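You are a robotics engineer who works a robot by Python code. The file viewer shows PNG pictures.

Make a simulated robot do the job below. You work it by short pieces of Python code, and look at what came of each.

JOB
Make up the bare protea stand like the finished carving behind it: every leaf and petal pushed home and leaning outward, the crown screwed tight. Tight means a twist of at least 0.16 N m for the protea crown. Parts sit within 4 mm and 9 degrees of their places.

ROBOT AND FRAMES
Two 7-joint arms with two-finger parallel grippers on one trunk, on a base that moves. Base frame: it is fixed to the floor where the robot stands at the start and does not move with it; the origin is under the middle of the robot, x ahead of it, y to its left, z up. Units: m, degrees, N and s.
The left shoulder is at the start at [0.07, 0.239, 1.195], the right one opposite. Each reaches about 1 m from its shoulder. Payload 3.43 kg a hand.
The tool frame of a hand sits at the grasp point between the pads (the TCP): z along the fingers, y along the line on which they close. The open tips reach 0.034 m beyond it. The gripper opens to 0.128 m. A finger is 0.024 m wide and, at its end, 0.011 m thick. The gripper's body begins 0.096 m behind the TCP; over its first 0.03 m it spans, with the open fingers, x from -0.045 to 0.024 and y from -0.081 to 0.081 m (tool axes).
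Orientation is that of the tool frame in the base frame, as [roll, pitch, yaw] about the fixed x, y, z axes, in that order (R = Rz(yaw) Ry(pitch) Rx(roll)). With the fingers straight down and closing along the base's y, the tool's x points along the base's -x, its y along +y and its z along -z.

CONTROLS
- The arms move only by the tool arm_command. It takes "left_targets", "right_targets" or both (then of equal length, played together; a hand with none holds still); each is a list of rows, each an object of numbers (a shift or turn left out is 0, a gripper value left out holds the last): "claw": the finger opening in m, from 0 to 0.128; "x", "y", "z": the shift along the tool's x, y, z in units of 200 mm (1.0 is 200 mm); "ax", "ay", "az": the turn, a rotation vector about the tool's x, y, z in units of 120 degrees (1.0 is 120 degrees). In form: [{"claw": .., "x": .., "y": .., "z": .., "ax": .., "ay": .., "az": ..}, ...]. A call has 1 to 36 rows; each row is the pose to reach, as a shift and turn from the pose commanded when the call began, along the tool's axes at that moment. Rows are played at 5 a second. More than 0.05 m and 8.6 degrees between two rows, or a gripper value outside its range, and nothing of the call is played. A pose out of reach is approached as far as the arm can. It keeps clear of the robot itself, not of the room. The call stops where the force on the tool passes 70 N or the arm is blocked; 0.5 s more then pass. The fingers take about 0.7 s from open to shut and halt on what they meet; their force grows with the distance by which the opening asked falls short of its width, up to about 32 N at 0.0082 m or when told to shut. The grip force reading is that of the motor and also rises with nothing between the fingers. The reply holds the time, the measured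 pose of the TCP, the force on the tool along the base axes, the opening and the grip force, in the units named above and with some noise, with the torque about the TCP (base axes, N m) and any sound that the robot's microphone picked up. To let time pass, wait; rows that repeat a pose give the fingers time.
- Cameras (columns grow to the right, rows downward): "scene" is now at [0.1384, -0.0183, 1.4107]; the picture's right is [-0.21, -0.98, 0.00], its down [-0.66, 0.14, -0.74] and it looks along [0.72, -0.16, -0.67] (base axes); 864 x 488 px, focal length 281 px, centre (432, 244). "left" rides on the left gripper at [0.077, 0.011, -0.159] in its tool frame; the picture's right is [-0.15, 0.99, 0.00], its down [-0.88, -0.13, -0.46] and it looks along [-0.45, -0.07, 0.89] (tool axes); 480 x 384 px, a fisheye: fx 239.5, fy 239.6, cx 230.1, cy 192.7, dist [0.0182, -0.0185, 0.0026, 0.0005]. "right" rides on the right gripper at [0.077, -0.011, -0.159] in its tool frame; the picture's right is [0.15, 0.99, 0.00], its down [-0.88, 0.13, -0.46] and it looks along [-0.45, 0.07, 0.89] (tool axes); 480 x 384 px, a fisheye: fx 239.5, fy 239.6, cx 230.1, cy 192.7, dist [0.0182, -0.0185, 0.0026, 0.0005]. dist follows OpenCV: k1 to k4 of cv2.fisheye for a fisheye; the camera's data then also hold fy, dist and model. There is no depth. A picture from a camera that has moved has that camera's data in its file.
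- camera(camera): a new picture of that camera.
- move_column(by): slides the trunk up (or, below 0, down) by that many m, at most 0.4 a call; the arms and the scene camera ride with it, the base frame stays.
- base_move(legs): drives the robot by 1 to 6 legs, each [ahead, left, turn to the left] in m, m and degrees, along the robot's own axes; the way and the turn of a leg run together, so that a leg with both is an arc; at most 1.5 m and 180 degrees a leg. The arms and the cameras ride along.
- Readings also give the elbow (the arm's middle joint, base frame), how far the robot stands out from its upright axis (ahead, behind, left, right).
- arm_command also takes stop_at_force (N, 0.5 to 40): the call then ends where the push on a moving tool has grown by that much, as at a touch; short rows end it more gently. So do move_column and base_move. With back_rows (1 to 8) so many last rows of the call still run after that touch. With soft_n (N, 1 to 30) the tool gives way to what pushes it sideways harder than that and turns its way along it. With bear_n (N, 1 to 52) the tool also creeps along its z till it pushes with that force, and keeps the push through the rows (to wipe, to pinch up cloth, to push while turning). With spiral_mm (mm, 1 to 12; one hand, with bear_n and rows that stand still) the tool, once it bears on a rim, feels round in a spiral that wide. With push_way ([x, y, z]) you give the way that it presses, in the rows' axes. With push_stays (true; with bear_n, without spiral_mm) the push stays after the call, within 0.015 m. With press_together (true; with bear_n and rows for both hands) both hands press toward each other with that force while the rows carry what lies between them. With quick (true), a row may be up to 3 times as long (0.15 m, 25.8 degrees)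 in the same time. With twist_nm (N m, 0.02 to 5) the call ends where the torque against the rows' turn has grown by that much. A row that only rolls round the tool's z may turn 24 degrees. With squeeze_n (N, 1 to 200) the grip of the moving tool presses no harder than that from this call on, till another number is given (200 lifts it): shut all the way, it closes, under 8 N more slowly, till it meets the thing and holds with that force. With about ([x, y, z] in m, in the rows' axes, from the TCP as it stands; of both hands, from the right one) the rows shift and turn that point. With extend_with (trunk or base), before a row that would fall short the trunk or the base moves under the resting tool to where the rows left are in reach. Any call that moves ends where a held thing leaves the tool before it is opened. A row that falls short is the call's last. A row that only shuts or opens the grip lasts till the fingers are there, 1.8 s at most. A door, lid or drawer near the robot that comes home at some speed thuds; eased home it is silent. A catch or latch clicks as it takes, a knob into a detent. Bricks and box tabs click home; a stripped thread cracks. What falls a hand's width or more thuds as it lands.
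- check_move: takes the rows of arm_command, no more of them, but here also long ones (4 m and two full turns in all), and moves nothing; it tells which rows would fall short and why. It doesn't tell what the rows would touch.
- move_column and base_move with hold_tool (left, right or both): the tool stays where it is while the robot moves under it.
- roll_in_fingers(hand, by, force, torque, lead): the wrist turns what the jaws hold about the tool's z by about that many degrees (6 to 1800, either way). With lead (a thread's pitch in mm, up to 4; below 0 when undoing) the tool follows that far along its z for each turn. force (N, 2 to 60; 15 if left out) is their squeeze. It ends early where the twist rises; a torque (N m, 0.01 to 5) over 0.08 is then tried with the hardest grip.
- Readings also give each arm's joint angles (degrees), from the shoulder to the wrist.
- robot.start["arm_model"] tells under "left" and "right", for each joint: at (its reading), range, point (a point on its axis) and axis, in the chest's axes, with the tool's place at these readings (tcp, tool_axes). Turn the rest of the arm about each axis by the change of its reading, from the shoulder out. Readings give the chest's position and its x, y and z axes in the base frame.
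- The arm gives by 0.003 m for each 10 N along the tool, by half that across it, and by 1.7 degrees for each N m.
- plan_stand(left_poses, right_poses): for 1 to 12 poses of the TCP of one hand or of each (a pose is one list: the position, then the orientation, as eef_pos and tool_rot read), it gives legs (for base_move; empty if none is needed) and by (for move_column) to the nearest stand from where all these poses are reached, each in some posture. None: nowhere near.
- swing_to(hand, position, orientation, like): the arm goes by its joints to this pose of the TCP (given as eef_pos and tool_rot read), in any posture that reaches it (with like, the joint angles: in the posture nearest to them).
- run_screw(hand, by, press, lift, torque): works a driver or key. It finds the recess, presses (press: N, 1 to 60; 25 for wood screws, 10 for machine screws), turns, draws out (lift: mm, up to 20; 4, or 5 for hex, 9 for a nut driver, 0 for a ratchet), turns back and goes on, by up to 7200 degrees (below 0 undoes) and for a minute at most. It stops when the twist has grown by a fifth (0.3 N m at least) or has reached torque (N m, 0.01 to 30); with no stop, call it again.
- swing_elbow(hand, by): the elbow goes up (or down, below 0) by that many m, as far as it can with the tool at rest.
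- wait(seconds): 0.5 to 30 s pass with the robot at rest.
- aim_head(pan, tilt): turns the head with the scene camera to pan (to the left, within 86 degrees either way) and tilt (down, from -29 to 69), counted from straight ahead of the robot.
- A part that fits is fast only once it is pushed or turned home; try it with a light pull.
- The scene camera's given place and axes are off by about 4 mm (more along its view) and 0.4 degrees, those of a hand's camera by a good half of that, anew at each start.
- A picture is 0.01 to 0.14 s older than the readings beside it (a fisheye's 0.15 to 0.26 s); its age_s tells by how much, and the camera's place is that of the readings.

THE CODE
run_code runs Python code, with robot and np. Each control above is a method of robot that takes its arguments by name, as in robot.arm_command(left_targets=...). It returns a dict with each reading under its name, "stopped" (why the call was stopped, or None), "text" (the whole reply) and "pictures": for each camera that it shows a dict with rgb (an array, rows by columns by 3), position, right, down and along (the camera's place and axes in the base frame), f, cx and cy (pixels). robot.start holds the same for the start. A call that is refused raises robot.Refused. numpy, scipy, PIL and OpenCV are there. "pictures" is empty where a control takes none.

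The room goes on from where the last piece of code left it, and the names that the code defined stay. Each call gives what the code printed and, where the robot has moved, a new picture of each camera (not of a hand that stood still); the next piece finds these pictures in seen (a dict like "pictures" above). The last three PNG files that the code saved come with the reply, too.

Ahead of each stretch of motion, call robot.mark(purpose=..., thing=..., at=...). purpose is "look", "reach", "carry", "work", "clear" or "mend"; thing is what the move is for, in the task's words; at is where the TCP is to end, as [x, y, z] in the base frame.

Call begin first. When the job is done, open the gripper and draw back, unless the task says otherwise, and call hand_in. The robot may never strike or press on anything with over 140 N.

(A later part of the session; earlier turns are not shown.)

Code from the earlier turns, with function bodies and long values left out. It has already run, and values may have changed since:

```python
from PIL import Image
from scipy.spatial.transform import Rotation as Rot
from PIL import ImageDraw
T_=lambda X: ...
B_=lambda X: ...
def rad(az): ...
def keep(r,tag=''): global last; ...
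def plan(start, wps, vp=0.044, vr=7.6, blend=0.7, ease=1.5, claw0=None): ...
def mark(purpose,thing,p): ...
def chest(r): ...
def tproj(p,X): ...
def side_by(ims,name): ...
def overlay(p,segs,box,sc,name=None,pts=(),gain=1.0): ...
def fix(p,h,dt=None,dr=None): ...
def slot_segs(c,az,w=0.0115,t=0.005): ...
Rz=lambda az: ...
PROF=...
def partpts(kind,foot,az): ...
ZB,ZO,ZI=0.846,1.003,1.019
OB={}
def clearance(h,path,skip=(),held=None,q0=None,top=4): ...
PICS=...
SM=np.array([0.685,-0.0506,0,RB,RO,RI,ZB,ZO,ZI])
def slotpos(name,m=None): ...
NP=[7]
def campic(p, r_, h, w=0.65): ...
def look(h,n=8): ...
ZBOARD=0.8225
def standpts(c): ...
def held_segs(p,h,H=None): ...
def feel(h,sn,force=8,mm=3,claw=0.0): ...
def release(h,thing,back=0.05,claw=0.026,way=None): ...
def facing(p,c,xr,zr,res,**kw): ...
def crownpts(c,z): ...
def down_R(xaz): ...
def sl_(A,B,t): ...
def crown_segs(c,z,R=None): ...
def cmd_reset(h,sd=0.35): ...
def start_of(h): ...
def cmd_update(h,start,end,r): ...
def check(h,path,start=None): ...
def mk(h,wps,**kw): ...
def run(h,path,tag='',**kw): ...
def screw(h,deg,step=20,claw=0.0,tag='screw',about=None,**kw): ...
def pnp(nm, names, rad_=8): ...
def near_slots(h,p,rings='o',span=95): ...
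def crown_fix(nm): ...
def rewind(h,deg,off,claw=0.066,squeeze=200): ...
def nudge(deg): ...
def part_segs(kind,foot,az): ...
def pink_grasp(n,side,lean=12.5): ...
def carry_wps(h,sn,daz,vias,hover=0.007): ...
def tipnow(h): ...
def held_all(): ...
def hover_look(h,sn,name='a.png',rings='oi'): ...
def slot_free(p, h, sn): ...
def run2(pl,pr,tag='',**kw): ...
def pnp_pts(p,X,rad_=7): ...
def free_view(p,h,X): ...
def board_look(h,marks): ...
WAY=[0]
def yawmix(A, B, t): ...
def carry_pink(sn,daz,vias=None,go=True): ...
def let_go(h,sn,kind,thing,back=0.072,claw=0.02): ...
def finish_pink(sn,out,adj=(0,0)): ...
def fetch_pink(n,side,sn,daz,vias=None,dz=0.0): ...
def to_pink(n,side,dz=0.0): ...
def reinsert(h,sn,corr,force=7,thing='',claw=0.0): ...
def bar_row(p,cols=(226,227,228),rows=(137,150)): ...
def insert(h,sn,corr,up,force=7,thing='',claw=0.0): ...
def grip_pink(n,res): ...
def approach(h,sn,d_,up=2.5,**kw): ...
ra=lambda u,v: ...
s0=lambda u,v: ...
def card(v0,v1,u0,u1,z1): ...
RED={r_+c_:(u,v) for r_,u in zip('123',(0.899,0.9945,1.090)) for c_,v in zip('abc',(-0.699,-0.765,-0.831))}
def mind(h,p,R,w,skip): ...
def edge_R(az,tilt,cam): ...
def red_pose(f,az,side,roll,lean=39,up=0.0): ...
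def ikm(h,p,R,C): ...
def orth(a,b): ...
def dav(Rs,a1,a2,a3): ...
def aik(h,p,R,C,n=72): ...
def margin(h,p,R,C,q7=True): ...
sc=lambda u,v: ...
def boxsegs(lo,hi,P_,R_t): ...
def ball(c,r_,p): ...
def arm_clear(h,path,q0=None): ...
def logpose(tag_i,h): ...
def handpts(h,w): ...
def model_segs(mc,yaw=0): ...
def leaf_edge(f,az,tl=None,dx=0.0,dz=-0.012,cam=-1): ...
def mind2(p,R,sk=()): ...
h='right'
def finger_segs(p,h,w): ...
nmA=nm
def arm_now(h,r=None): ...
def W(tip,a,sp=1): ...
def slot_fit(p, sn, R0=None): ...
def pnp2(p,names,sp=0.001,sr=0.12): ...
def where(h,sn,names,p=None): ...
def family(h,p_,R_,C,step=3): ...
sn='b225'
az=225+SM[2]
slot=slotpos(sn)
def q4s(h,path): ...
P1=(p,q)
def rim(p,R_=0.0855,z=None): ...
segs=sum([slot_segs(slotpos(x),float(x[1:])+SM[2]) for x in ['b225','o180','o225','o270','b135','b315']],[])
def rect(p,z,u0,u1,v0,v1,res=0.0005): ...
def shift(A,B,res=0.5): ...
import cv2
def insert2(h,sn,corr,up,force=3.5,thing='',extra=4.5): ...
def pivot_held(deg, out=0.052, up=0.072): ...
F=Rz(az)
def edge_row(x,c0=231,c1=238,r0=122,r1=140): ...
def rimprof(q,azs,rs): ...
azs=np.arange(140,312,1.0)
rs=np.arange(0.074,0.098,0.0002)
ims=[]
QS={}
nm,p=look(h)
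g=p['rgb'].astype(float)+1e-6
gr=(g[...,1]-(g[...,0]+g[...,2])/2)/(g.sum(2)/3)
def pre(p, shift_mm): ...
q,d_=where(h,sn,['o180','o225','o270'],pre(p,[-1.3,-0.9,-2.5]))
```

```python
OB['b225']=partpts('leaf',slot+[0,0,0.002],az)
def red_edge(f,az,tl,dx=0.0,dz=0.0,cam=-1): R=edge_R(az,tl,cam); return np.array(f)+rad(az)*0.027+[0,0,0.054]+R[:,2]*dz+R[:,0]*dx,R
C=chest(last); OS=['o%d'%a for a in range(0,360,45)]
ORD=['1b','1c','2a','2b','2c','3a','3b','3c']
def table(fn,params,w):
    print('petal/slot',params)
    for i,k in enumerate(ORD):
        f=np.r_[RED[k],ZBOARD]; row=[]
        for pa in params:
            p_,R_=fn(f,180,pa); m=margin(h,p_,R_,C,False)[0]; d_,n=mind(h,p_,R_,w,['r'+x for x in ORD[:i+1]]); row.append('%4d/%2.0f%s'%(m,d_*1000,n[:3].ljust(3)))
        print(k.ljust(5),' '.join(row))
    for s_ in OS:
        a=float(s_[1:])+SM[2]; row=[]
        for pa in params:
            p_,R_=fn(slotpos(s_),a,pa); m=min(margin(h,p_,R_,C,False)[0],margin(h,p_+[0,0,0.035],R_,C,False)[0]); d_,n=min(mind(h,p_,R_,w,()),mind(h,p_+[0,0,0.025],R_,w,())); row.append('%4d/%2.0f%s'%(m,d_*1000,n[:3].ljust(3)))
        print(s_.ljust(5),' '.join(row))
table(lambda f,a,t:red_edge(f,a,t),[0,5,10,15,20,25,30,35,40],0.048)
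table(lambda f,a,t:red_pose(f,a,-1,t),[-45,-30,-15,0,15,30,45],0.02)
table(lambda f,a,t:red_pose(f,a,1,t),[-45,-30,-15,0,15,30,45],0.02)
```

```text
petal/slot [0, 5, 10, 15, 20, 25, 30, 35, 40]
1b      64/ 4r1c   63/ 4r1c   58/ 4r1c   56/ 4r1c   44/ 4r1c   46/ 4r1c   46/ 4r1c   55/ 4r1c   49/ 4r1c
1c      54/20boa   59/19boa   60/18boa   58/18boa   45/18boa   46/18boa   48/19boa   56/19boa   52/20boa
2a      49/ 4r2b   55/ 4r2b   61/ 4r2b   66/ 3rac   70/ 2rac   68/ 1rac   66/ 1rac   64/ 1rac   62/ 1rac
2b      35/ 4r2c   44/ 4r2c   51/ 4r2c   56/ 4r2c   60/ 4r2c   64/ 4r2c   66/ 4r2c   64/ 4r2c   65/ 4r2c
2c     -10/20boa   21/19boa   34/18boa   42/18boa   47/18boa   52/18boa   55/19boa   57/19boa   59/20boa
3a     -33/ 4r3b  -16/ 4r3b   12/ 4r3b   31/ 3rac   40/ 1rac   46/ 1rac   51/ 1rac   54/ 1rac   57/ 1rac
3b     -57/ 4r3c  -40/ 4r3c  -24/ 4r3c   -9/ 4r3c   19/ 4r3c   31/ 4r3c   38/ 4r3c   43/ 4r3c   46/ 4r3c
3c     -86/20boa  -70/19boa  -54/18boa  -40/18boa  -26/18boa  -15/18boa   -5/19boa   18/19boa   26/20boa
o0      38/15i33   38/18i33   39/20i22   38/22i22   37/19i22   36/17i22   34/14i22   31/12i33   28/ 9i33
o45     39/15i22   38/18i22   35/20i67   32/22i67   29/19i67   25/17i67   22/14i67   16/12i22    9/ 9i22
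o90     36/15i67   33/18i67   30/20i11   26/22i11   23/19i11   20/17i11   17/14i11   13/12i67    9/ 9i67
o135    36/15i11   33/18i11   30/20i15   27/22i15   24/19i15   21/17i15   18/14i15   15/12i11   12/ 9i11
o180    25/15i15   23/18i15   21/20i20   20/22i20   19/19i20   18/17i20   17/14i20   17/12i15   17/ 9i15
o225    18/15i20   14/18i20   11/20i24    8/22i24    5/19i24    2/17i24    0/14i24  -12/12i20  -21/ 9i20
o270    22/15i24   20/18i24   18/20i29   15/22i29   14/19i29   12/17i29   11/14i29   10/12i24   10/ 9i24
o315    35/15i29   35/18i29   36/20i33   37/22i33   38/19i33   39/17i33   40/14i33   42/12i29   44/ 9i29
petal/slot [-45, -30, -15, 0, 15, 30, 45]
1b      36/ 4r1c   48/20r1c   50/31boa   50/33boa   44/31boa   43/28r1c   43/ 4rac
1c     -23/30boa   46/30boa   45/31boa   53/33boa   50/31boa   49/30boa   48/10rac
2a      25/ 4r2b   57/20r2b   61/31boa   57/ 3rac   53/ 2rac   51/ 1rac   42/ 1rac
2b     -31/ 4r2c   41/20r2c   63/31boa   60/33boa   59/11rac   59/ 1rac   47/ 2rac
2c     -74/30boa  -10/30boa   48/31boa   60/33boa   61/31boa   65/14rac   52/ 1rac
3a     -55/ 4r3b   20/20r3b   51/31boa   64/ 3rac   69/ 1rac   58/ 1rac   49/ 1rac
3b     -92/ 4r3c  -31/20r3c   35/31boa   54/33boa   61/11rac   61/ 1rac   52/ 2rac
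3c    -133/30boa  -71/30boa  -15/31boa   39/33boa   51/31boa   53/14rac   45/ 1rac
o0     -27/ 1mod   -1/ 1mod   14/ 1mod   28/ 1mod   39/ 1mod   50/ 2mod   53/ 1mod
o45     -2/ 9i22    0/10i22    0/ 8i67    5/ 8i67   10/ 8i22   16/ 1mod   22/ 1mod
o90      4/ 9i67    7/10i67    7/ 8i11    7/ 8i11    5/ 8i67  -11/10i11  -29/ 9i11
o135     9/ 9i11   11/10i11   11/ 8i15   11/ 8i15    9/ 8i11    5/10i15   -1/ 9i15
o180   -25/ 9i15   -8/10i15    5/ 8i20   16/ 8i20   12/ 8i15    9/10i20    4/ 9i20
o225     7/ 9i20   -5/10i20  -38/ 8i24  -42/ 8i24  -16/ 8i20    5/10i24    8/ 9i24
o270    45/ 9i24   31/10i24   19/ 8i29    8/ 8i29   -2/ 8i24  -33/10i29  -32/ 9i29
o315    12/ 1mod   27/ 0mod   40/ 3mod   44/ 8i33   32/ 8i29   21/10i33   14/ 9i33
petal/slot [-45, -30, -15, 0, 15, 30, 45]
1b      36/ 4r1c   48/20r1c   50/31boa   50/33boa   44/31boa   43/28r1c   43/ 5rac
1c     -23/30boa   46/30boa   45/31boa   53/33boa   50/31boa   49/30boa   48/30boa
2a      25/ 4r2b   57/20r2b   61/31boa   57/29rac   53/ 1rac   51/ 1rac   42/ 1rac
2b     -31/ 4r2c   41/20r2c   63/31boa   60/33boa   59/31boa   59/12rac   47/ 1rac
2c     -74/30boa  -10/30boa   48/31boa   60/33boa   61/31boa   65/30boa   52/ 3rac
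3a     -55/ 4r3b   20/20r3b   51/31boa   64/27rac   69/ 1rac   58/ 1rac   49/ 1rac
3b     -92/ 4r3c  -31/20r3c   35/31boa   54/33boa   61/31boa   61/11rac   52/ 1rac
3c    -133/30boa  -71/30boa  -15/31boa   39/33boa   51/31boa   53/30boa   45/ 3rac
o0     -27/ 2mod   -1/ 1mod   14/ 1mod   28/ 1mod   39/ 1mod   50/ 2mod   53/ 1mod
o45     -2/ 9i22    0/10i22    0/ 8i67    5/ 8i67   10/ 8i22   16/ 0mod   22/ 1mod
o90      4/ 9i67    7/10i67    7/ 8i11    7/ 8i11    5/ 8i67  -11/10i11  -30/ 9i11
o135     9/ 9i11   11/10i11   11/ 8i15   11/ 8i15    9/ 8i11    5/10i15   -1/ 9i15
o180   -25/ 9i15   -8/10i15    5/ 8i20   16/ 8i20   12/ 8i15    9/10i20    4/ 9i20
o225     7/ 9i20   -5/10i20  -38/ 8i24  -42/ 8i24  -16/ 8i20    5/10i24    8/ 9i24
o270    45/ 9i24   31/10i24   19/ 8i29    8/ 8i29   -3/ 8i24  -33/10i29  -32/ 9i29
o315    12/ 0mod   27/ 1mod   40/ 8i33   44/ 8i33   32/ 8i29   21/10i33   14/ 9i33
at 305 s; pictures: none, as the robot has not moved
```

```python
print(NP[0],nmA)
kA=int(nmA[1:]); PA=fix(*PICS[nmA][:2])
cands=[(k,np.round(T_(PICS[k][0]['position']),3)) for k in PICS if k[0]=='R']; print(cands)
```

```text
95 R81
[('R0', array([ 0.37 , -0.102,  1.425])), ('R1', array([ 0.532, -0.182,  1.426])), ('R2', array([ 0.532, -0.181,  1.624])), ('R7', array([ 0.531, -0.181,  1.625])), ('R40', array([ 0.541, -0.48 ,  1.46 ])), ('R78', array([ 0.542, -0.48 ,  1.46 ])), ('R79', array([ 0.586, -0.513,  1.401])), ('R80', array([ 0.78 , -0.547,  1.4  ])), ('R81', array([ 0.742, -0.716,  1.113])), ('R82', array([ 0.745, -0.717,  1.056])), ('R83', array([ 0.744, -0.717,  1.057])), ('R84', array([ 0.737, -0.162,  1.099])), ('R85', array([ 0.758, -0.143,  1.097])), ('R86', array([ 0.757, -0.141,  1.073])), ('R87', array([ 0.687, -0.202,  1.126])), ('R88', array([ 0.753, -0.797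,  1.108])), ('R89', array([ 0.754, -0.8  ,  1.055])), ('R90', array([ 0.755, -0.799,  1.056])), ('R91', array([ 0.587, -0.132,  1.102])), ('R92', array([ 0.602, -0.12 ,  1.094])), ('R93', array([ 0.601, -0.118,  1.089])), ('R94', array([ 0.605, -0.115,  1.093])), ('R95', array([ 0.606, -0.115,  1.076]))]
at 305 s; pictures: none, as the robot has not moved
```

```python
def redsegs(keys): return sum([part_segs('red',np.r_[RED[k],ZBOARD+0.002],180) for k in keys],[])
ims=[]
for k,bx in [('R81',(200,0,370,120)),('R88',(160,0,330,120)),('R90',(150,0,320,120))]:
    x=fix(*PICS[k][:2]); ims.append(overlay(x,redsegs(['1b','1c','2a','2b','2c']),bx,5))
im=Image.new('RGB',(1700,1200)); im.paste(ims[0],(0,0)); im.paste(ims[1],(850,0)); im.paste(ims[2],(0,600))
x=fix(*PICS['R79'][:2]); c_=tproj(x,np.array([0.97,-0.765,0.86])); im.paste(overlay(x,redsegs(ORD),(int(c_[0]-53),int(c_[1]-38),int(c_[0]+53),int(c_[1]+37)),8),(850,600)); im.save('a.png')
```

```text
at 305 s; pictures: a.png
```

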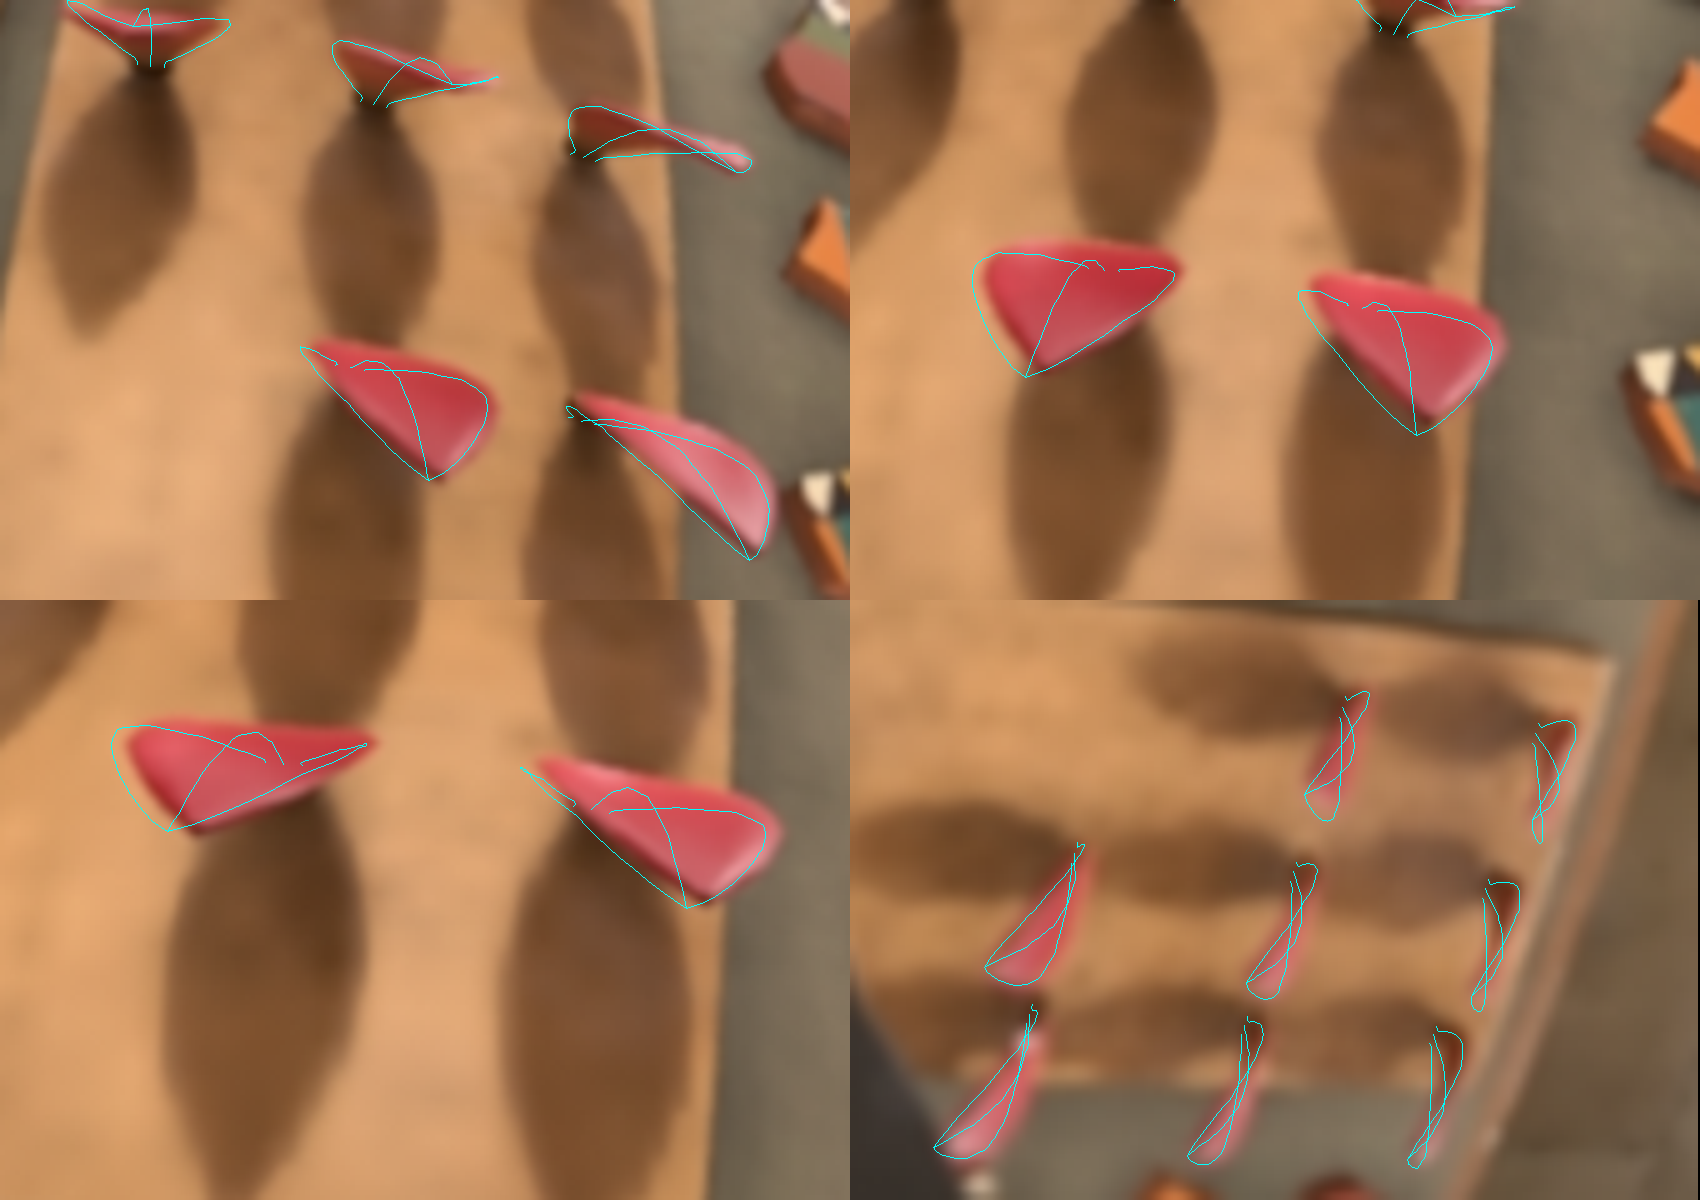

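```python
RED={k:(v[0]+0.003,v[1]-0.002) for k,v in RED.items()}
for k in RED: OB['r'+k]=partpts('red',np.r_[RED[k],ZBOARD+0.002],180)
def red_edge(f,az,tl,dx=0.0,dz=-0.012,cam=-1): R=edge_R(az,tl,cam); return np.array(f)+rad(az)*0.030+[0,0,0.058]+R[:,2]*dz+R[:,0]*dx,R
table(lambda f,a,t:red_edge(f,a,t),[5,10,15,20,25,30,35,40],0.048)
for s_ in OS: OB['t'+s_]=partpts('red',slotpos(s_)+[0,0,0.002],float(s_[1:]))
for tl in (10,15,20,25,35):
    p_,R_=red_edge(slotpos('o180'),180+SM[2],tl)
    print(tl,[clearance(h,[(p_+[0,0,z_],R_,w_)],skip=('to180',),top=2) for z_,w_ in ((0,0.038),(0,0.048),(0.02,0.048))])
for s_ in OS: OB.pop('t'+s_)
for s_,tl in [('o135',12),('o135',18),('o90',18),('o45',18),('o180',15),('o225',12)]:
    p_,R_=red_edge(slotpos(s_),float(s_[1:])+SM[2],tl); mg,(Q,E)=aik(h,p_+[0,0,0.03],R_,C); Ew=E@C[1].T+C[0]; print(s_,tl)
    for i in range(0,72,3):
        if mg[i,:6].min()>0 and Q[i][0]>0: print('   ',np.round(Q[i]),'m %.0f'%mg[i,:6].min(),np.round(Ew[i],2))
```

```text
petal/slot [5, 10, 15, 20, 25, 30, 35, 40]
1b      59/ 6r1c   43/ 6r1c   41/ 6r1c   54/ 6r1c   53/ 6r1c   54/ 6r1c   48/ 6r1c   51/ 6r1c
1c      60/35boa   43/34boa   46/34boa   54/33boa   51/33boa   53/33boa   48/33boa   53/33boa
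2a      58/ 6r2b   63/ 6r2b   68/ 6r2b   69/ 6r2b   65/ 4rac   63/ 0rac   61/ 2rac   59/ 1rac
2b      47/ 6r2c   53/ 6r2c   59/ 6r2c   63/ 6r2c   64/ 6r2c   62/ 6r2c   63/ 6r2c   62/ 6r2c
2c      27/35boa   38/34boa   45/34boa   51/33boa   55/33boa   58/33boa   61/33boa   63/33boa
3a     -10/ 6r3b   24/ 6r3b   36/ 6r3b   44/ 6r3b   50/ 4rac   55/ 0rac   58/ 2rac   61/ 1rac
3b     -35/ 6r3c  -18/ 6r3c   -2/ 6r3c   28/ 6r3c   37/ 6r3c   43/ 6r3c   48/ 6r3c   51/ 6r3c
3c     -64/35boa  -48/34boa  -33/34boa  -19/33boa   -6/33boa   20/33boa   29/33boa   34/33boa
o0      38/21i33   39/23i22   37/23i22   37/22i22   34/20i22   33/18i22   31/17i22   28/14mod
o45     37/21i22   35/23i67   32/23i67   28/22i67   25/20i67   20/18i67   14/17i67    5/16i67
o90     32/21i67   29/23i11   26/23i11   22/22i11   19/20i11   15/18i11   12/17i11    7/16i11
o135    32/21i11   30/23i15   27/23i15   23/22i15   20/20i15   17/18i15   14/17i15   11/16i15
o180    22/21i15   20/23i20   19/23i20   18/22i20   17/20i20   16/18i20   16/17i20   16/16i20
o225    13/21i20   10/23i24    6/23i24    3/22i24    0/20i24  -13/18i24  -26/17i24  -37/16i24
o270    19/21i24   16/23i29   14/23i29   13/22i29   11/20i29   10/18i29    9/17i29    8/16i29
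o315    35/21i29   36/23i33   36/23i33   38/22i33   39/20i33   41/18i33   42/17i33   44/16i33
10 ['to135-finger 16@1 | to225-finger 16@1', 'to135-finger 11@1 | to225-finger 12@1', 'to135-finger 15@1 | to225-finger 15@1']
15 ['to135-finger 15@1 | to225-finger 15@1', 'to135-finger 10@1 | to225-finger 11@1', 'to135-finger 15@1 | to225-finger 16@1']
20 ['to135-finger 14@1 | to225-finger 15@1', 'to135-finger 10@1 | to225-finger 10@1', 'to135-finger 15@1 | to225-finger 16@1']
25 ['to135-finger 14@1 | to225-finger 15@1', 'to135-finger 9@1 | to225-finger 10@1', 'to135-finger 15@1 | to225-finger 16@1']
35 ['to135-finger 15@1 | to225-finger 15@1', 'to135-finger 10@1 | to225-finger 10@1', 'to135-finger 16@1 | to225-finger 16@1']
o135 12
o135 18
o90 18
o45 18
o180 15
o225 12
at 305 s; pictures: none, as the robot has not moved
```

```python
for s_,tl in [('o135',12),('o90',18),('o45',18),('o180',15),('o225',10)]:
    p_,R_=red_edge(slotpos(s_),float(s_[1:])+SM[2],tl); mg,(Q,E)=aik(h,p_+[0,0,0.03],R_,C); Ew=E@C[1].T+C[0]; print(s_,tl)
    for i in range(0,len(Q),3):
        if mg[i,:6].min()>0 and Q[i][2]<0 and Q[i][5]>0 and Q[i][0]>0: print('   ',np.round(Q[i]),'m %.0f'%mg[i,:6].min(),np.round(Ew[i],2))
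```

```text
o135 12
    [  78.    8.  -86.  102. -103.  106.  168.] m 9 [ 0.74 -0.25  1.31]
    [ 123.  -13. -142.  102.  -57.   44.  158.] m 5 [ 0.61 -0.15  1.6 ]
    [ 116.   -6. -133.  102.  -69.   56.  165.] m 14 [ 0.67 -0.18  1.56]
    [ 108.    0. -122.  102.  -79.   68.  169.] m 23 [ 0.71 -0.21  1.51]
    [  99.    5. -111.  102.  -87.   81.  171.] m 28 [ 0.74 -0.23  1.45]
    [ 89.   8. -99. 102. -95.  93. 170.] m 22 [ 0.75 -0.24  1.38]
o90 18
    [  75.    3.  -79.   77. -103.  114. -167.] m 1 [ 0.72 -0.22  1.3 ]
    [ 112.  -11. -141.   77.  -45.   66.  179.] m 6 [ 0.66 -0.15  1.53]
    [ 106.   -5. -130.   77.  -58.   74. -174.] m 17 [ 0.69 -0.17  1.5 ]
    [  99.   -0. -117.   77.  -70.   84. -169.] m 23 [ 0.71 -0.19  1.45]
    [  92.    3. -105.   77.  -81.   94. -167.] m 21 [ 0.73 -0.21  1.4 ]
    [  84.    4.  -92.   77.  -91.  104. -166.] m 11 [ 0.73 -0.22  1.35]
o45 18
    [  74.   10.  -71.   68.  -99.  112. -137.] m 3 [ 0.74 -0.26  1.29]
    [ 107.   -0. -141.   68.  -37.   70. -153.] m 6 [ 0.71 -0.21  1.5 ]
    [ 102.    5. -128.   68.  -51.   77. -146.] m 19 [ 0.73 -0.23  1.47]
    [  96.    9. -114.   68.  -64.   85. -141.] m 30 [ 0.75 -0.25  1.43]
    [  88.   11. -100.   68.  -75.   93. -138.] m 22 [ 0.76 -0.26  1.38]
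    [  81.   11.  -85.   68.  -87.  103. -136.] m 12 [ 0.75 -0.27  1.33]
o180 15
    [  79.   15.  -91.  124. -110.  104.  138.] m 11 [ 0.76 -0.29  1.32]
    [ 129.  -13. -144.  124.  -92.   33.  152.] m 3 [ 0.6  -0.17  1.64]
    [ 122.   -4. -135.  124.  -95.   48.  151.] m 12 [ 0.66 -0.2   1.6 ]
    [ 113.    4. -126.  124.  -98.   62.  149.] m 20 [ 0.71 -0.23  1.55]
    [ 103.   10. -115.  124. -102.   76.  146.] m 20 [ 0.75 -0.26  1.48]
    [  91.   13. -104.  124. -106.   90.  143.] m 20 [ 0.76 -0.28  1.4 ]
o225 10
    [  74.   32.  -84.  134. -112.   96.   85.] m 10 [ 0.78 -0.42  1.3 ]
    [  60.   29.  -68.  134. -116.  110.   79.] m 5 [ 0.75 -0.42  1.22]
    [ 121.   12. -141.  134. -109.   40.  106.] m 6 [ 0.72 -0.31  1.6 ]
    [ 113.   21. -129.  134. -108.   54.  100.] m 10 [ 0.76 -0.35  1.54]
    [ 101.   28. -116.  134. -108.   69.   95.] m 10 [ 0.78 -0.39  1.46]
    [  88.   31. -101.  134. -109.   83.   90.] m 10 [ 0.79 -0.41  1.38]
at 305 s; pictures: none, as the robot has not moved
```

```python
def q7tab(p_,R_,C,zs=(1.36,1.42,1.48,1.54)):
    mg,x=aik(h,p_,R_,C,180)
    if x is None: return 'out'
    Q,E=x; Ew=E@C[1].T+C[0]; ok=(Q[:,2]<0)&(Q[:,5]>0)&(Q[:,0]>0)&(Ew[:,0]>0.55)&(Ew[:,1]<-0.08); o=[]
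    for z in zs:
        i=np.where(ok)[0][np.argmin(np.abs(Ew[ok,2]-z))]; o.append('%5.0f(m%2.0f)'%(Q[i,6],mg[i,:6].min()))
    return ' '.join(o)
for s_ in ('o135','o90'):
    for tl in (0,5,10,15,20,25,30):
        p_,R_=red_edge(slotpos(s_),float(s_[1:])+SM[2],tl); print(s_,tl,q7tab(p_,R_,C),'| lifted',q7tab(p_+[0,0,0.13],R_,C))
```

```text
o135 0   167(m34)   168(m35)   167(m26)   163(m14) | lifted   167(m12)   167(m23)   166(m33)   163(m35)
o135 5   169(m29)   169(m32)   169(m26)   165(m13) | lifted   168(m 7)   168(m17)   167(m29)   165(m33)
o135 10   170(m25)   171(m29)   170(m25)   167(m13) | lifted   169(m 2)   170(m13)   169(m25)   167(m30)
o135 15   171(m20)   172(m26)   171(m22)   168(m12) | lifted   170(m-2)   171(m 9)   170(m20)   167(m27)
o135 20   172(m16)   173(m23)   172(m18)   168(m11) | lifted   170(m-6)   171(m 6)   171(m16)   168(m24)
o135 25   172(m13)   173(m20)   172(m15)   168(m 6) | lifted   171(m-10)   172(m 2)   171(m13)   169(m21)
o135 30   173(m10)   174(m17)   172(m11)   166(m 1) | lifted   171(m-13)   172(m-1)   172(m10)   169(m18)
o90 0  -160(m34)  -160(m34)  -163(m22)  -171(m 6) | lifted  -160(m12)  -160(m23)  -162(m34)  -165(m33)
o90 5  -162(m29)  -162(m31)  -166(m21)  -176(m 4) | lifted  -161(m 7)  -161(m18)  -163(m29)  -167(m31)
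o90 10  -164(m25)  -165(m28)  -168(m21)   179(m 0) | lifted  -162(m 2)  -163(m13)  -165(m25)  -169(m28)
o90 15  -165(m22)  -167(m25)  -172(m17)   171(m-7) | lifted  -164(m-2)  -164(m 9)  -167(m20)  -172(m24)
o90 20  -167(m18)  -170(m22)  -176(m12)   159(m-20) | lifted  -165(m-5)  -166(m 6)  -169(m17)  -174(m21)
o90 25  -170(m13)  -173(m18)   178(m 5)   163(m-17) | lifted  -167(m-10)  -168(m 2)  -171(m14)  -178(m16)
o90 30  -173(m11)  -176(m13)   170(m-7)   166(m-14) | lifted  -169(m-13)  -170(m-1)  -174(m10)   177(m11)
at 305 s; pictures: none, as the robot has not moved
```

```python
def tool_at(foot,a,tl): return red_edge(foot,a,tl)
def red_route(f,sn_,tl,rot,hover=0.006,off=0.012):
    # waypoints for the foot's place (board level = seated), from the board to the offset hover
    s0=slotpos(sn_); a=180+rot+SM[2]; ZH=1.165
    H=lambda x,t,sp=1:(*tool_at(np.array(x),180+(a-180)*t,tl),0.0,sp)
    end=s0+rad(a)*off+[0,0,0.017+hover]; top=s0+rad(a)*0.02; top[2]=ZH
    return H,end,top
cur=start_of(h)
exit_=[(cur[0]+F@np.array([0.004,0.0,0.04]),cur[1],0.08,0.5)]
for k,sn_,tl,rot in [('1b','o135',8,-45),('1b','o135',12,-45),('1c','o90',8,270),('1c','o90',12,270),('2b','o45',15,225)]:
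    f=np.r_[RED[k],ZBOARD]; H,end,top=red_route(f,sn_,tl,rot); pg,Rg=tool_at(f,180,tl); WAY[0]=0
    seq=[(cur[0]+[0,0,0.04],cur[1],0.08),(np.array([0.66,-0.24,0.96]),yawmix(cur[1],Rg,0.3),0.08),(np.array([0.78,-0.5,1.0]),yawmix(cur[1],Rg,0.7),0.06),(pg+[0,0,0.1],Rg,0.05),(pg,Rg,0.05),(pg+[0,0,0.12],Rg,0.0)]
    n0=len(seq)
    seq+=[H([0.84,-0.6,1.08],0.2)[:3],H([0.80,-0.42,1.15],0.42)[:3],H([0.75,-0.22,1.165],0.68)[:3],H(top,0.95)[:3],H((top+end)/2,1)[:3],H(end,1)[:3],H(slotpos(sn_)+[0,0,-0.004],1)[:3]]
    # check_move takes rotation vectors: unwrap by giving small enough steps
    print(k,sn_,tl,len(seq),check(h,seq))
```

```text
1b o135 8 13 every row is in reach
1b o135 12 13 every row is in reach
1c o90 8 13 right hand would fall short: row 10, 11, 12, 13 (row 10: joint 3, 7 at its end (1 is at the shoulder); short by 0.006 m and 7.0 degrees; another posture of the arm reaches the last pose; with extend_with the robot looks for a place from which the rows are in reach)
1c o90 12 13 right hand would fall short: row 10, 11, 12, 13 (row 10: joint 3, 7 at its end (1 is at the shoulder); short by 0.006 m and 6.0 degrees; another posture of the arm reaches the last pose; with extend_with the robot looks for a place from which the rows are in reach)
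2b o45 15 13 right hand would fall short: row 11, 12, 13 (row 11: joint 3, 7 at its end (1 is at the shoulder); short by 0.008 m and 38.0 degrees; another posture of the arm reaches the last pose; with extend_with the robot looks for a place from which the rows are in reach)
at 305 s; pictures: scene
```

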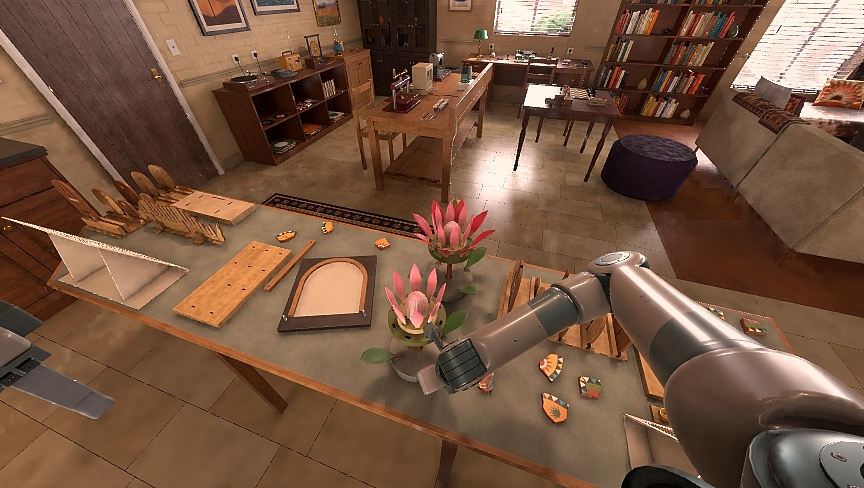

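```python
def rows_of(start,path,claw=True):
    p0,R0=start; out=[]; prev=np.zeros(3)
    for p,R,c in path:
        d=R0.T@(p-p0)/0.2; w=np.degrees(Rot.from_matrix(R0.T@R).as_rotvec()); n=np.linalg.norm(w)
        if n>60:
            w2=w*(1-360/n)
            if np.linalg.norm(w2-prev)<np.linalg.norm(w-prev): w=w2
        prev=w; w=w/120
        row=dict(x=float(d[0]),y=float(d[1]),z=float(d[2]),ax=float(w[0]),ay=float(w[1]),az=float(w[2]))
        if claw and c is not None: row['claw']=round(c,4)
        out.append(row)
    return out
for k,sn_,tl,rot in [('1c','o90',8,270),('1c','o90',12,270),('2b','o45',15,225),('2a','o225',8,45),('2b','o180',12,0),('3a','o270',15,90),('3b','o0',24,180),('3c','o315',33,135)]:
    f=np.r_[RED[k],ZBOARD]; H,end,top=red_route(f,sn_,tl,rot); pg,Rg=tool_at(f,180,tl); WAY[0]=0
    seq=[(cur[0]+[0,0,0.04],cur[1],0.08),(np.array([0.66,-0.24,0.96]),yawmix(cur[1],Rg,0.3),0.08),(np.array([0.78,-0.5,1.0]),yawmix(cur[1],Rg,0.7),0.06),(pg+[0,0,0.1],Rg,0.05),(pg,Rg,0.05),(pg+[0,0,0.12],Rg,0.0)]
    seq+=[H([0.86,-0.6,1.08],0.2)[:3],H([0.84,-0.42,1.15],0.42)[:3],H([0.78,-0.22,1.165],0.68)[:3],H(top,0.95)[:3],H((top+end)/2,1)[:3],H(end,1)[:3],H(slotpos(sn_)+[0,0,-0.004],1)[:3]]
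    print(k,sn_,tl,len(seq),check(h,seq)[:170])
```

```text
1c o90 8 13 every row is in reach
1c o90 12 13 every row is in reach
2b o45 15 13 every row is in reach
2a o225 8 13 every row is in reach
2b o180 12 13 every row is in reach
3a o270 15 13 every row is in reach
3b o0 24 13 every row is in reach
3c o315 33 13 every row is in reach
at 305 s; pictures: scene
```

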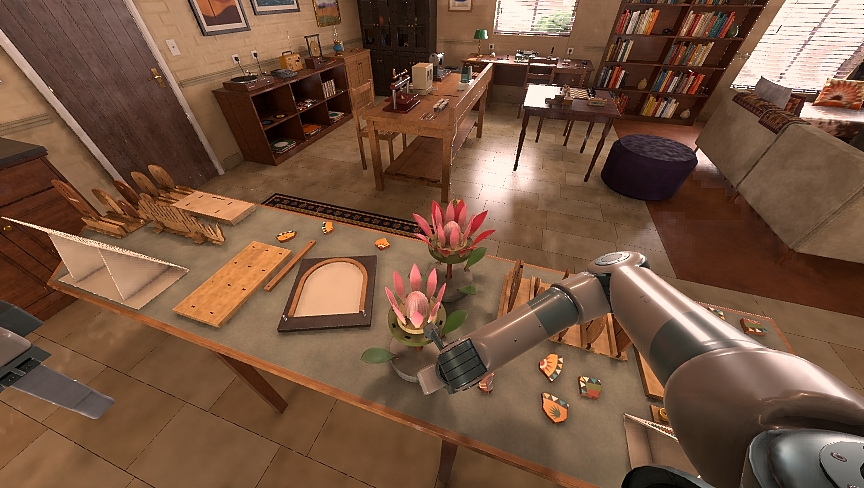

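```python
cur=start_of(h); F=Rz(az); WAY[0]=0
key='1b'; TLR=10; f=np.r_[RED[key],ZBOARD]; pg,Rg=red_edge(f,180,TLR)
w1=[(cur[0]+F@np.array([0.014,0.004,0.042]),cur[1],0.08,0.5),(cur[0]+F@np.array([0.012,0.06,0.058]),yawmix(cur[1],Rg,0.12),0.08,0.7)]
w2=[(np.array([0.735,-0.36,0.98]),yawmix(cur[1],Rg,0.45),0.07),(np.array([0.775,-0.58,1.02]),yawmix(cur[1],Rg,0.8),0.055),(pg+[-0.01,0.01,0.125],Rg,0.049),(pg+[0,0,0.06],Rg,0.049,0.7)]
path=[(cur[0],cur[1],0.07),(cur[0],cur[1],0.08)]+plan(cur,w1+w2,claw0=0.08,blend=0.5)
print(len(path),check(h,path)); print(clearance(h,path[1:],top=8)); print(arm_clear(h,path)); print(q4s(h,path))
```

```text
24 every row is in reach
b225-finger 7@4 | i247.5-cam 13@1 | i202.5-cam 14@1 | r1b-finger 22@23 | r1c-finger 26@23 | rack-finger 28@17 | stand-finger 37@1 | i157.5-cam 41@1
('forearm i247.5 87@1 ikerr 0.000 elbow [ 0.58 -0.81  1.41]', array([ 40.2928,  95.2627, -83.2954,  84.9402, -84.2767,  38.4833,  19.2696]))
[126, 126, 128, 131, 133, 134, 135, 136, 136, 135, 134, 133, 133, 131, 129, 126, 121, 115, 108, 101, 94, 89, 86, 84]
at 305 s; pictures: scene
```

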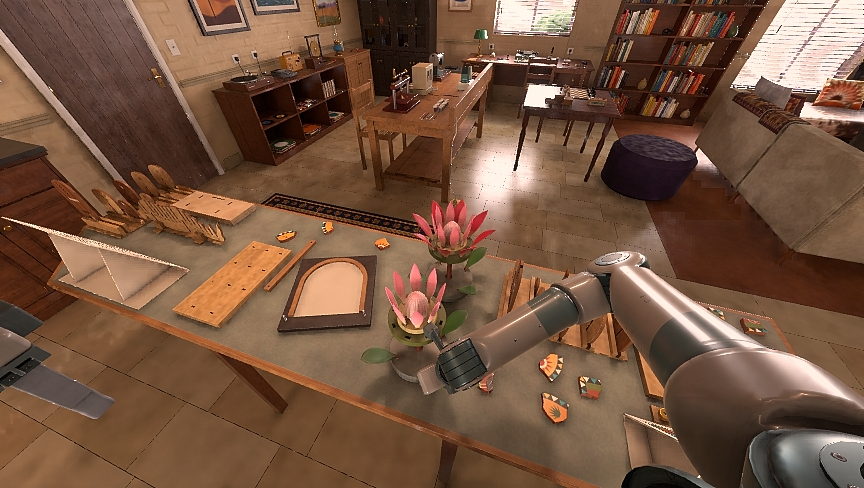

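```python
w1=[(cur[0]+F@np.array([0.012,0.001,0.05]),cur[1],0.085,0.55),(cur[0]+F@np.array([0.012,0.055,0.066]),yawmix(cur[1],Rg,0.12),0.085,0.7)]
path=[(cur[0],cur[1],0.07),(cur[0],cur[1],0.085)]+plan(cur,w1,claw0=0.085,blend=0.45)
print(len(path),clearance(h,path[1:],top=4)); assert 'every row' in check(h,path)
mark('clear','green leaf',path[-1][0]); r=run(h,path,'release b225')
nm,p=look(h); q,e=pnp2(pre(p,[-1.3,-0.9,-2]),['o180','o225','o270','o315']); print(e)
segs=sum([part_segs('leaf',slotpos(x)+[0,0,0.002],float(x[1:])+SM[2]) for x in ['b225','b315','b135']],[])
overlay(q,segs,(60,40,420,260),3,'b.png',gain=1.3)
cur=start_of(h)
w2=[(np.array([0.735,-0.36,0.99]),yawmix(cur[1],Rg,0.38),0.07),(np.array([0.775,-0.58,1.025]),yawmix(cur[1],Rg,0.77),0.055),(pg+[-0.01,0.01,0.125],Rg,0.049),(pg+[0,0,0.06],Rg,0.049,0.7)]
path=mk(h,w2); print(len(path),clearance(h,path,top=4)); assert 'every row' in check(h,path)
mark('reach','red petal',pg); r=run(h,path,'to 1b'); print(arm_now(h))
nm,p=look(h)
c_=tproj(p,f); bx=tuple(int(x) for x in np.r_[c_-16,c_+16])
side_by([overlay(p,finger_segs(p,h,0.049)+redsegs(['1b','1c']),(160,110,340,250),5,gain=1.2),overlay(p,slot_segs(f,180,0.012,0.0056),bx,14,gain=1.2)],'a.png'); print(c_)
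```

```text
8 i247.5-cam 13@1 | i202.5-cam 14@1 | b225-finger 16@2 | stand-finger 38@1
release b225 | stopped: None | t 307.3 | p [ 0.6317 -0.1812  0.9646] err mm [-0.8  0.7 -1.4] deg 0.2 | F [0.2 0.6 0.7] | w 0.0854 0.1 | q [66.2, 41.1, -105.6, 136.2, -144.8, 83.2, 93.4] 
{'o180': [-0.01, -0.19], 'o225': [0.08, -0.12], 'o270': [-0.19, 0.3]}
18 r1b-finger 22@18 | r1c-finger 26@18 | b225-finger 27@1 | rack-finger 29@12
to 1b | stopped: None | t 312.2 | p [ 0.8713 -0.7666  0.9531] err mm [1.4 0.4 0.8] deg 0.3 | F [-0.2 -0.7  0.2] | w 0.0502 0.0 | q [70.2, 96.2, -108.3, 86.0, -88.6, 42.7, 20.2] 
([(202, 'rack'), (212, 'cardR')], array([ 0.56, -0.82,  1.39]))
[232.2566 134.359 ]
at 312 s; pictures: scene, right, b.png, a.png
```

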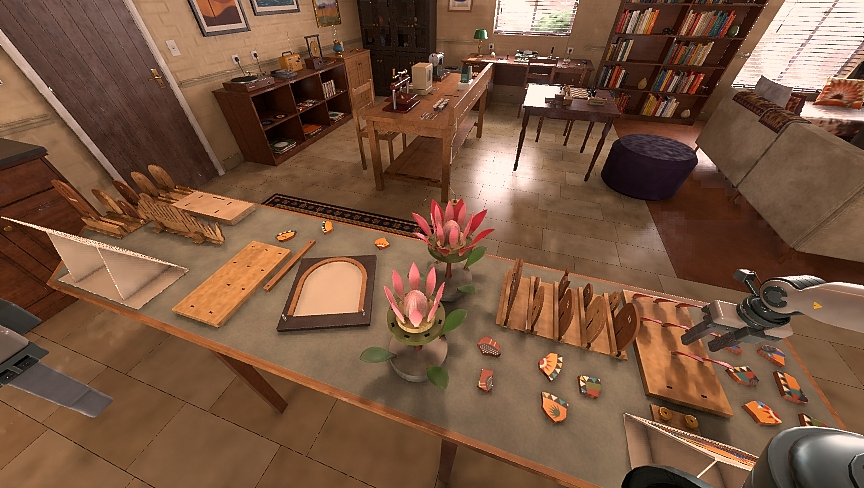

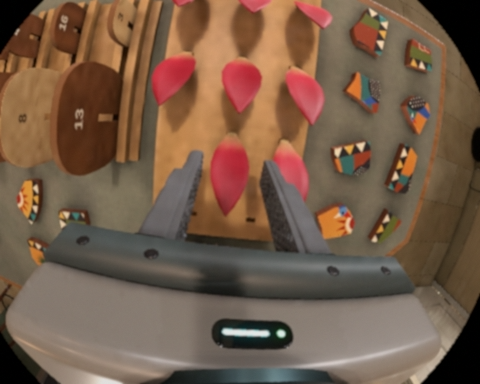

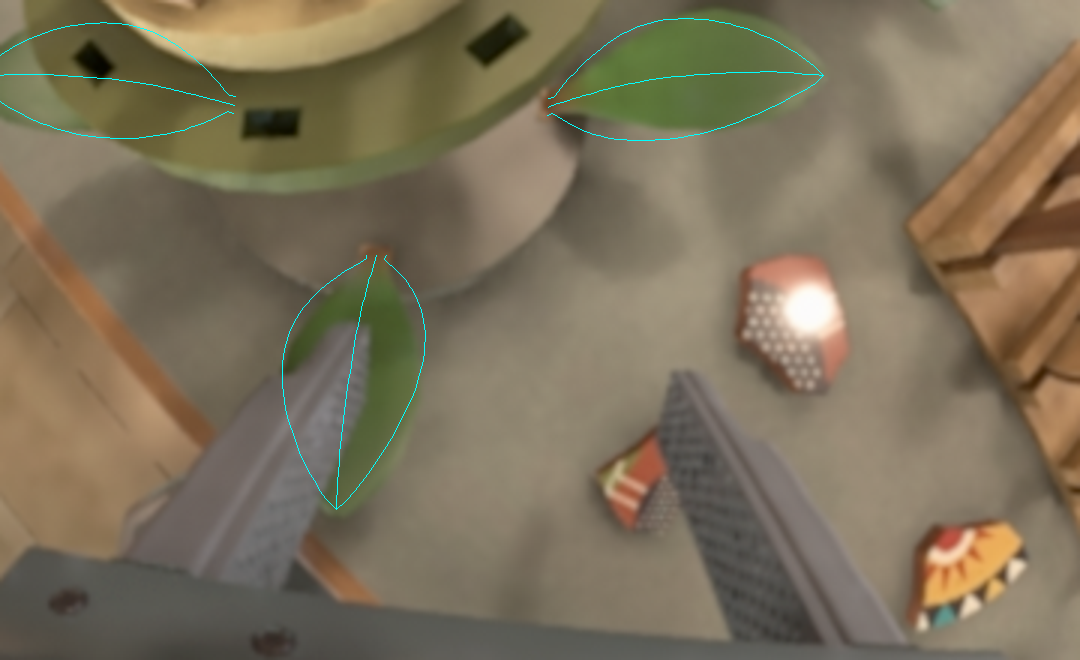

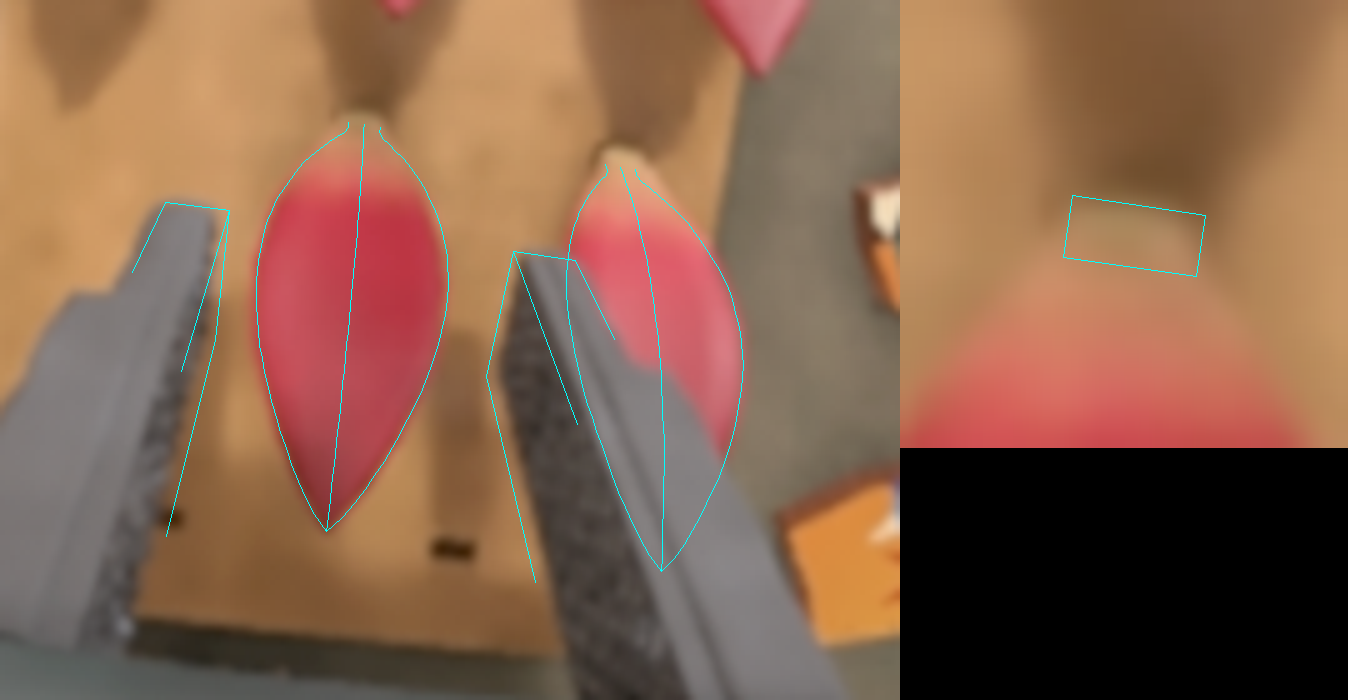

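```python
f=f+[0.0003,0.0004,0]; pg,Rg=red_edge(f,180,TLR)
path=mk(h,[(pg+[0,0,0.025],Rg,0.049,0.6),(pg,Rg,0.049,0.4)])
r=run(h,path,'down on 1b')
def grasp_view(f,keys,w,name='a.png'):
    nm,p=look(h); c_=tproj(p,f); bx=tuple(int(x) for x in np.r_[c_-16,c_+16])
    side_by([overlay(p,finger_segs(p,h,w)+part_segs('red',f+[0,0,0.002],180),(170,100,310,250),5,gain=1.1),overlay(p,[],bx,12,gain=1.0),overlay(p,slot_segs(f,180,0.012,0.0056),bx,12,gain=1.0)],name); print(nm,c_,bx)
    return p
p=grasp_view(f,['1b'],0.049)
```

```text
down on 1b | stopped: None | t 313.7 | p [ 0.8698 -0.7665  0.8922] err mm [-0.5  0.1 -0.1] deg 0.3 | F [-0.1 -0.4  0.5] | w 0.0502 0.2 | q [64.7, 90.4, -113.1, 80.5, -84.0, 32.9, 18.8] 
R98 [234.3612 135.6661] (218, 119, 250, 151)
at 314 s; pictures: scene, right, a.png
```

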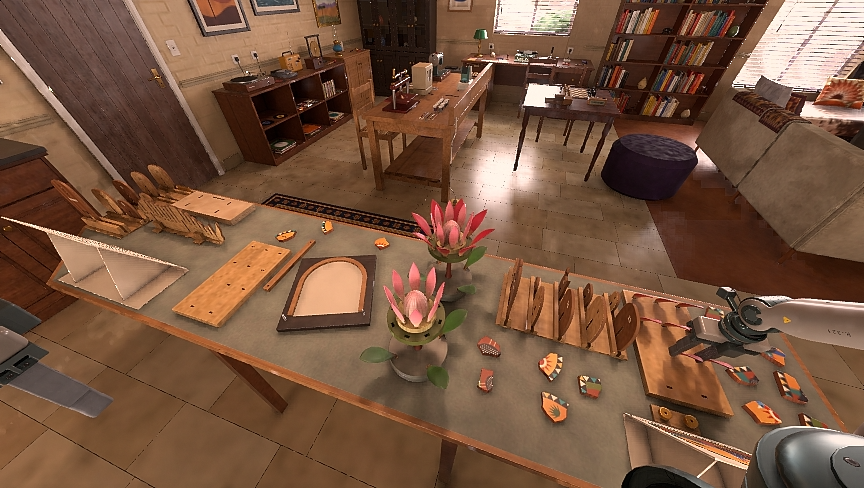

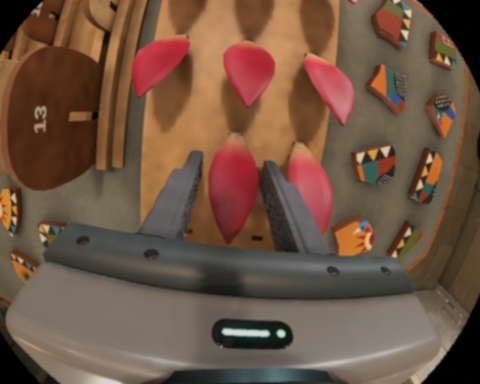

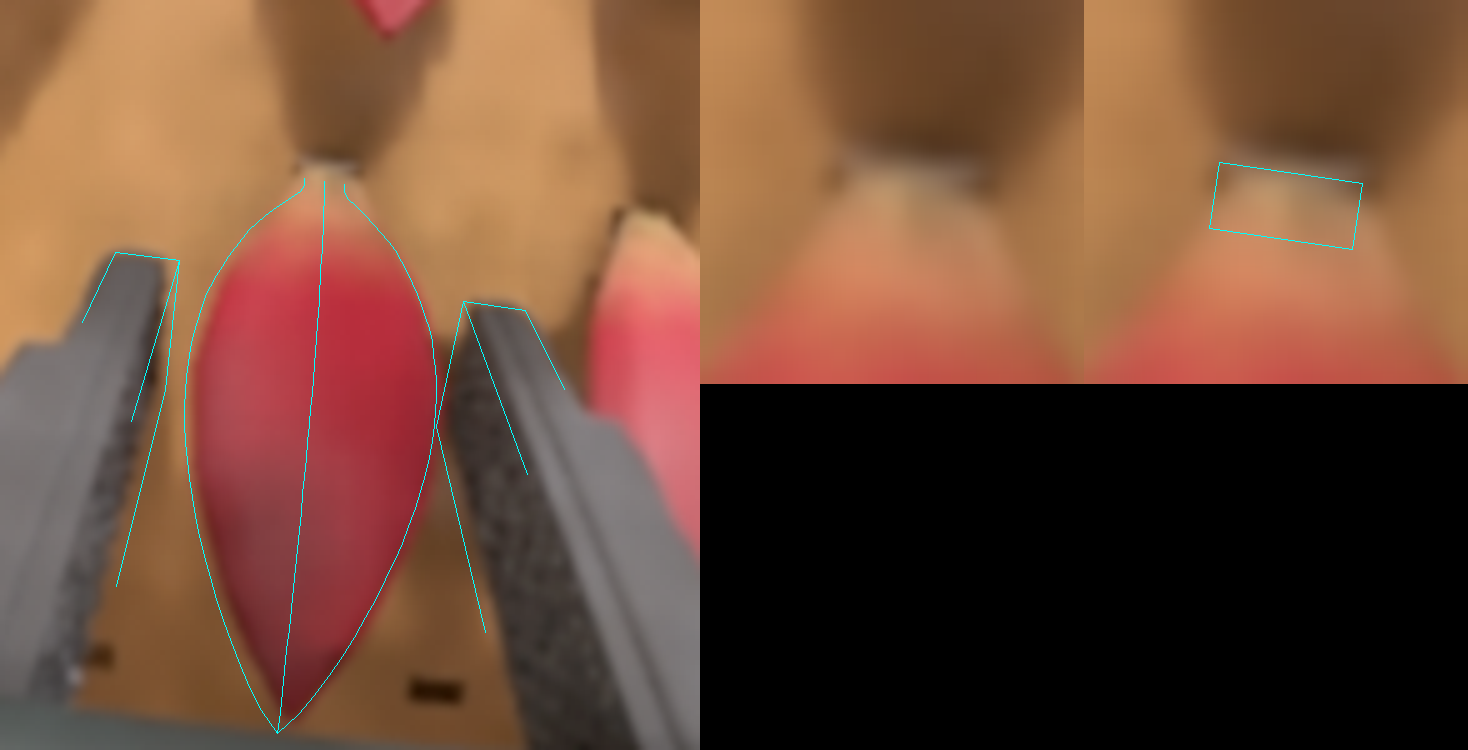

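```python
cur=start_of(h)
r=run(h,[(cur[0],cur[1],0.0)],'close on 1b')
p=grasp_view(f,['1b'],r['right_grip_width']); PG=p
g=p['rgb'].astype(float).mean(2); print(np.round(g[126:140,226:245]).astype(int))
```

```text
close on 1b | stopped: None | t 314.2 | p [ 0.8698 -0.7664  0.8922] err mm [0.1 0.  0. ] deg 0.2 | F [-0.4 -1.1  1.6] | w 0.0395 31.7 | q [64.7, 90.4, -113.1, 80.5, -84.1, 32.9, 19.1] 
R99 [234.0957 135.7755] (218, 119, 250, 151)
[[112 104  97  91  85  81  78  76  74  73  72  71  70  69  68  68  69  71  75]
 [115 107 100  94  86  81  78  76  75  73  71  69  69  68  68  69  70  72  76]
 [117 111 104  96  88  81  77  74  72  70  69  68  67  66  67  69  71  74  78]
 [120 114 107  97  87  81  75  71  68  67  66  65  65  65  66  69  72  75  79]
 [121 117 109  99  88  80  74  68  64  63  62  62  62  63  66  69  73  77  81]
 [121 118 112 104  95  88  80  73  67  63  63  63  63  64  66  70  75  80  85]
 [121 119 115 111 108 104  98  90  82  79  78  77  74  70  70  73  78  83  89]
 [121 118 117 119 126 126 121 114 108 104 103  97  87  80  77  78  81  87  93]
 [121 118 120 129 141 145 139 132 126 124 121 111  97  91  89  84  84  90  98]
 [122 123 128 139 150 152 145 136 132 131 129 123 118 115 110  96  90  96 102]
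 [124 129 137 147 153 153 145 136 133 133 133 132 134 136 129 111  99 102 107]
 [128 136 145 152 154 152 146 137 133 133 133 135 138 142 139 124 109 106 110]
 [134 144 150 153 154 152 147 140 136 134 134 135 137 140 140 130 117 110 112]
 [143 150 154 154 154 153 148 144 140 138 136 136 135 137 138 133 122 114 113]]
at 314 s; pictures: scene, right, a.png
```

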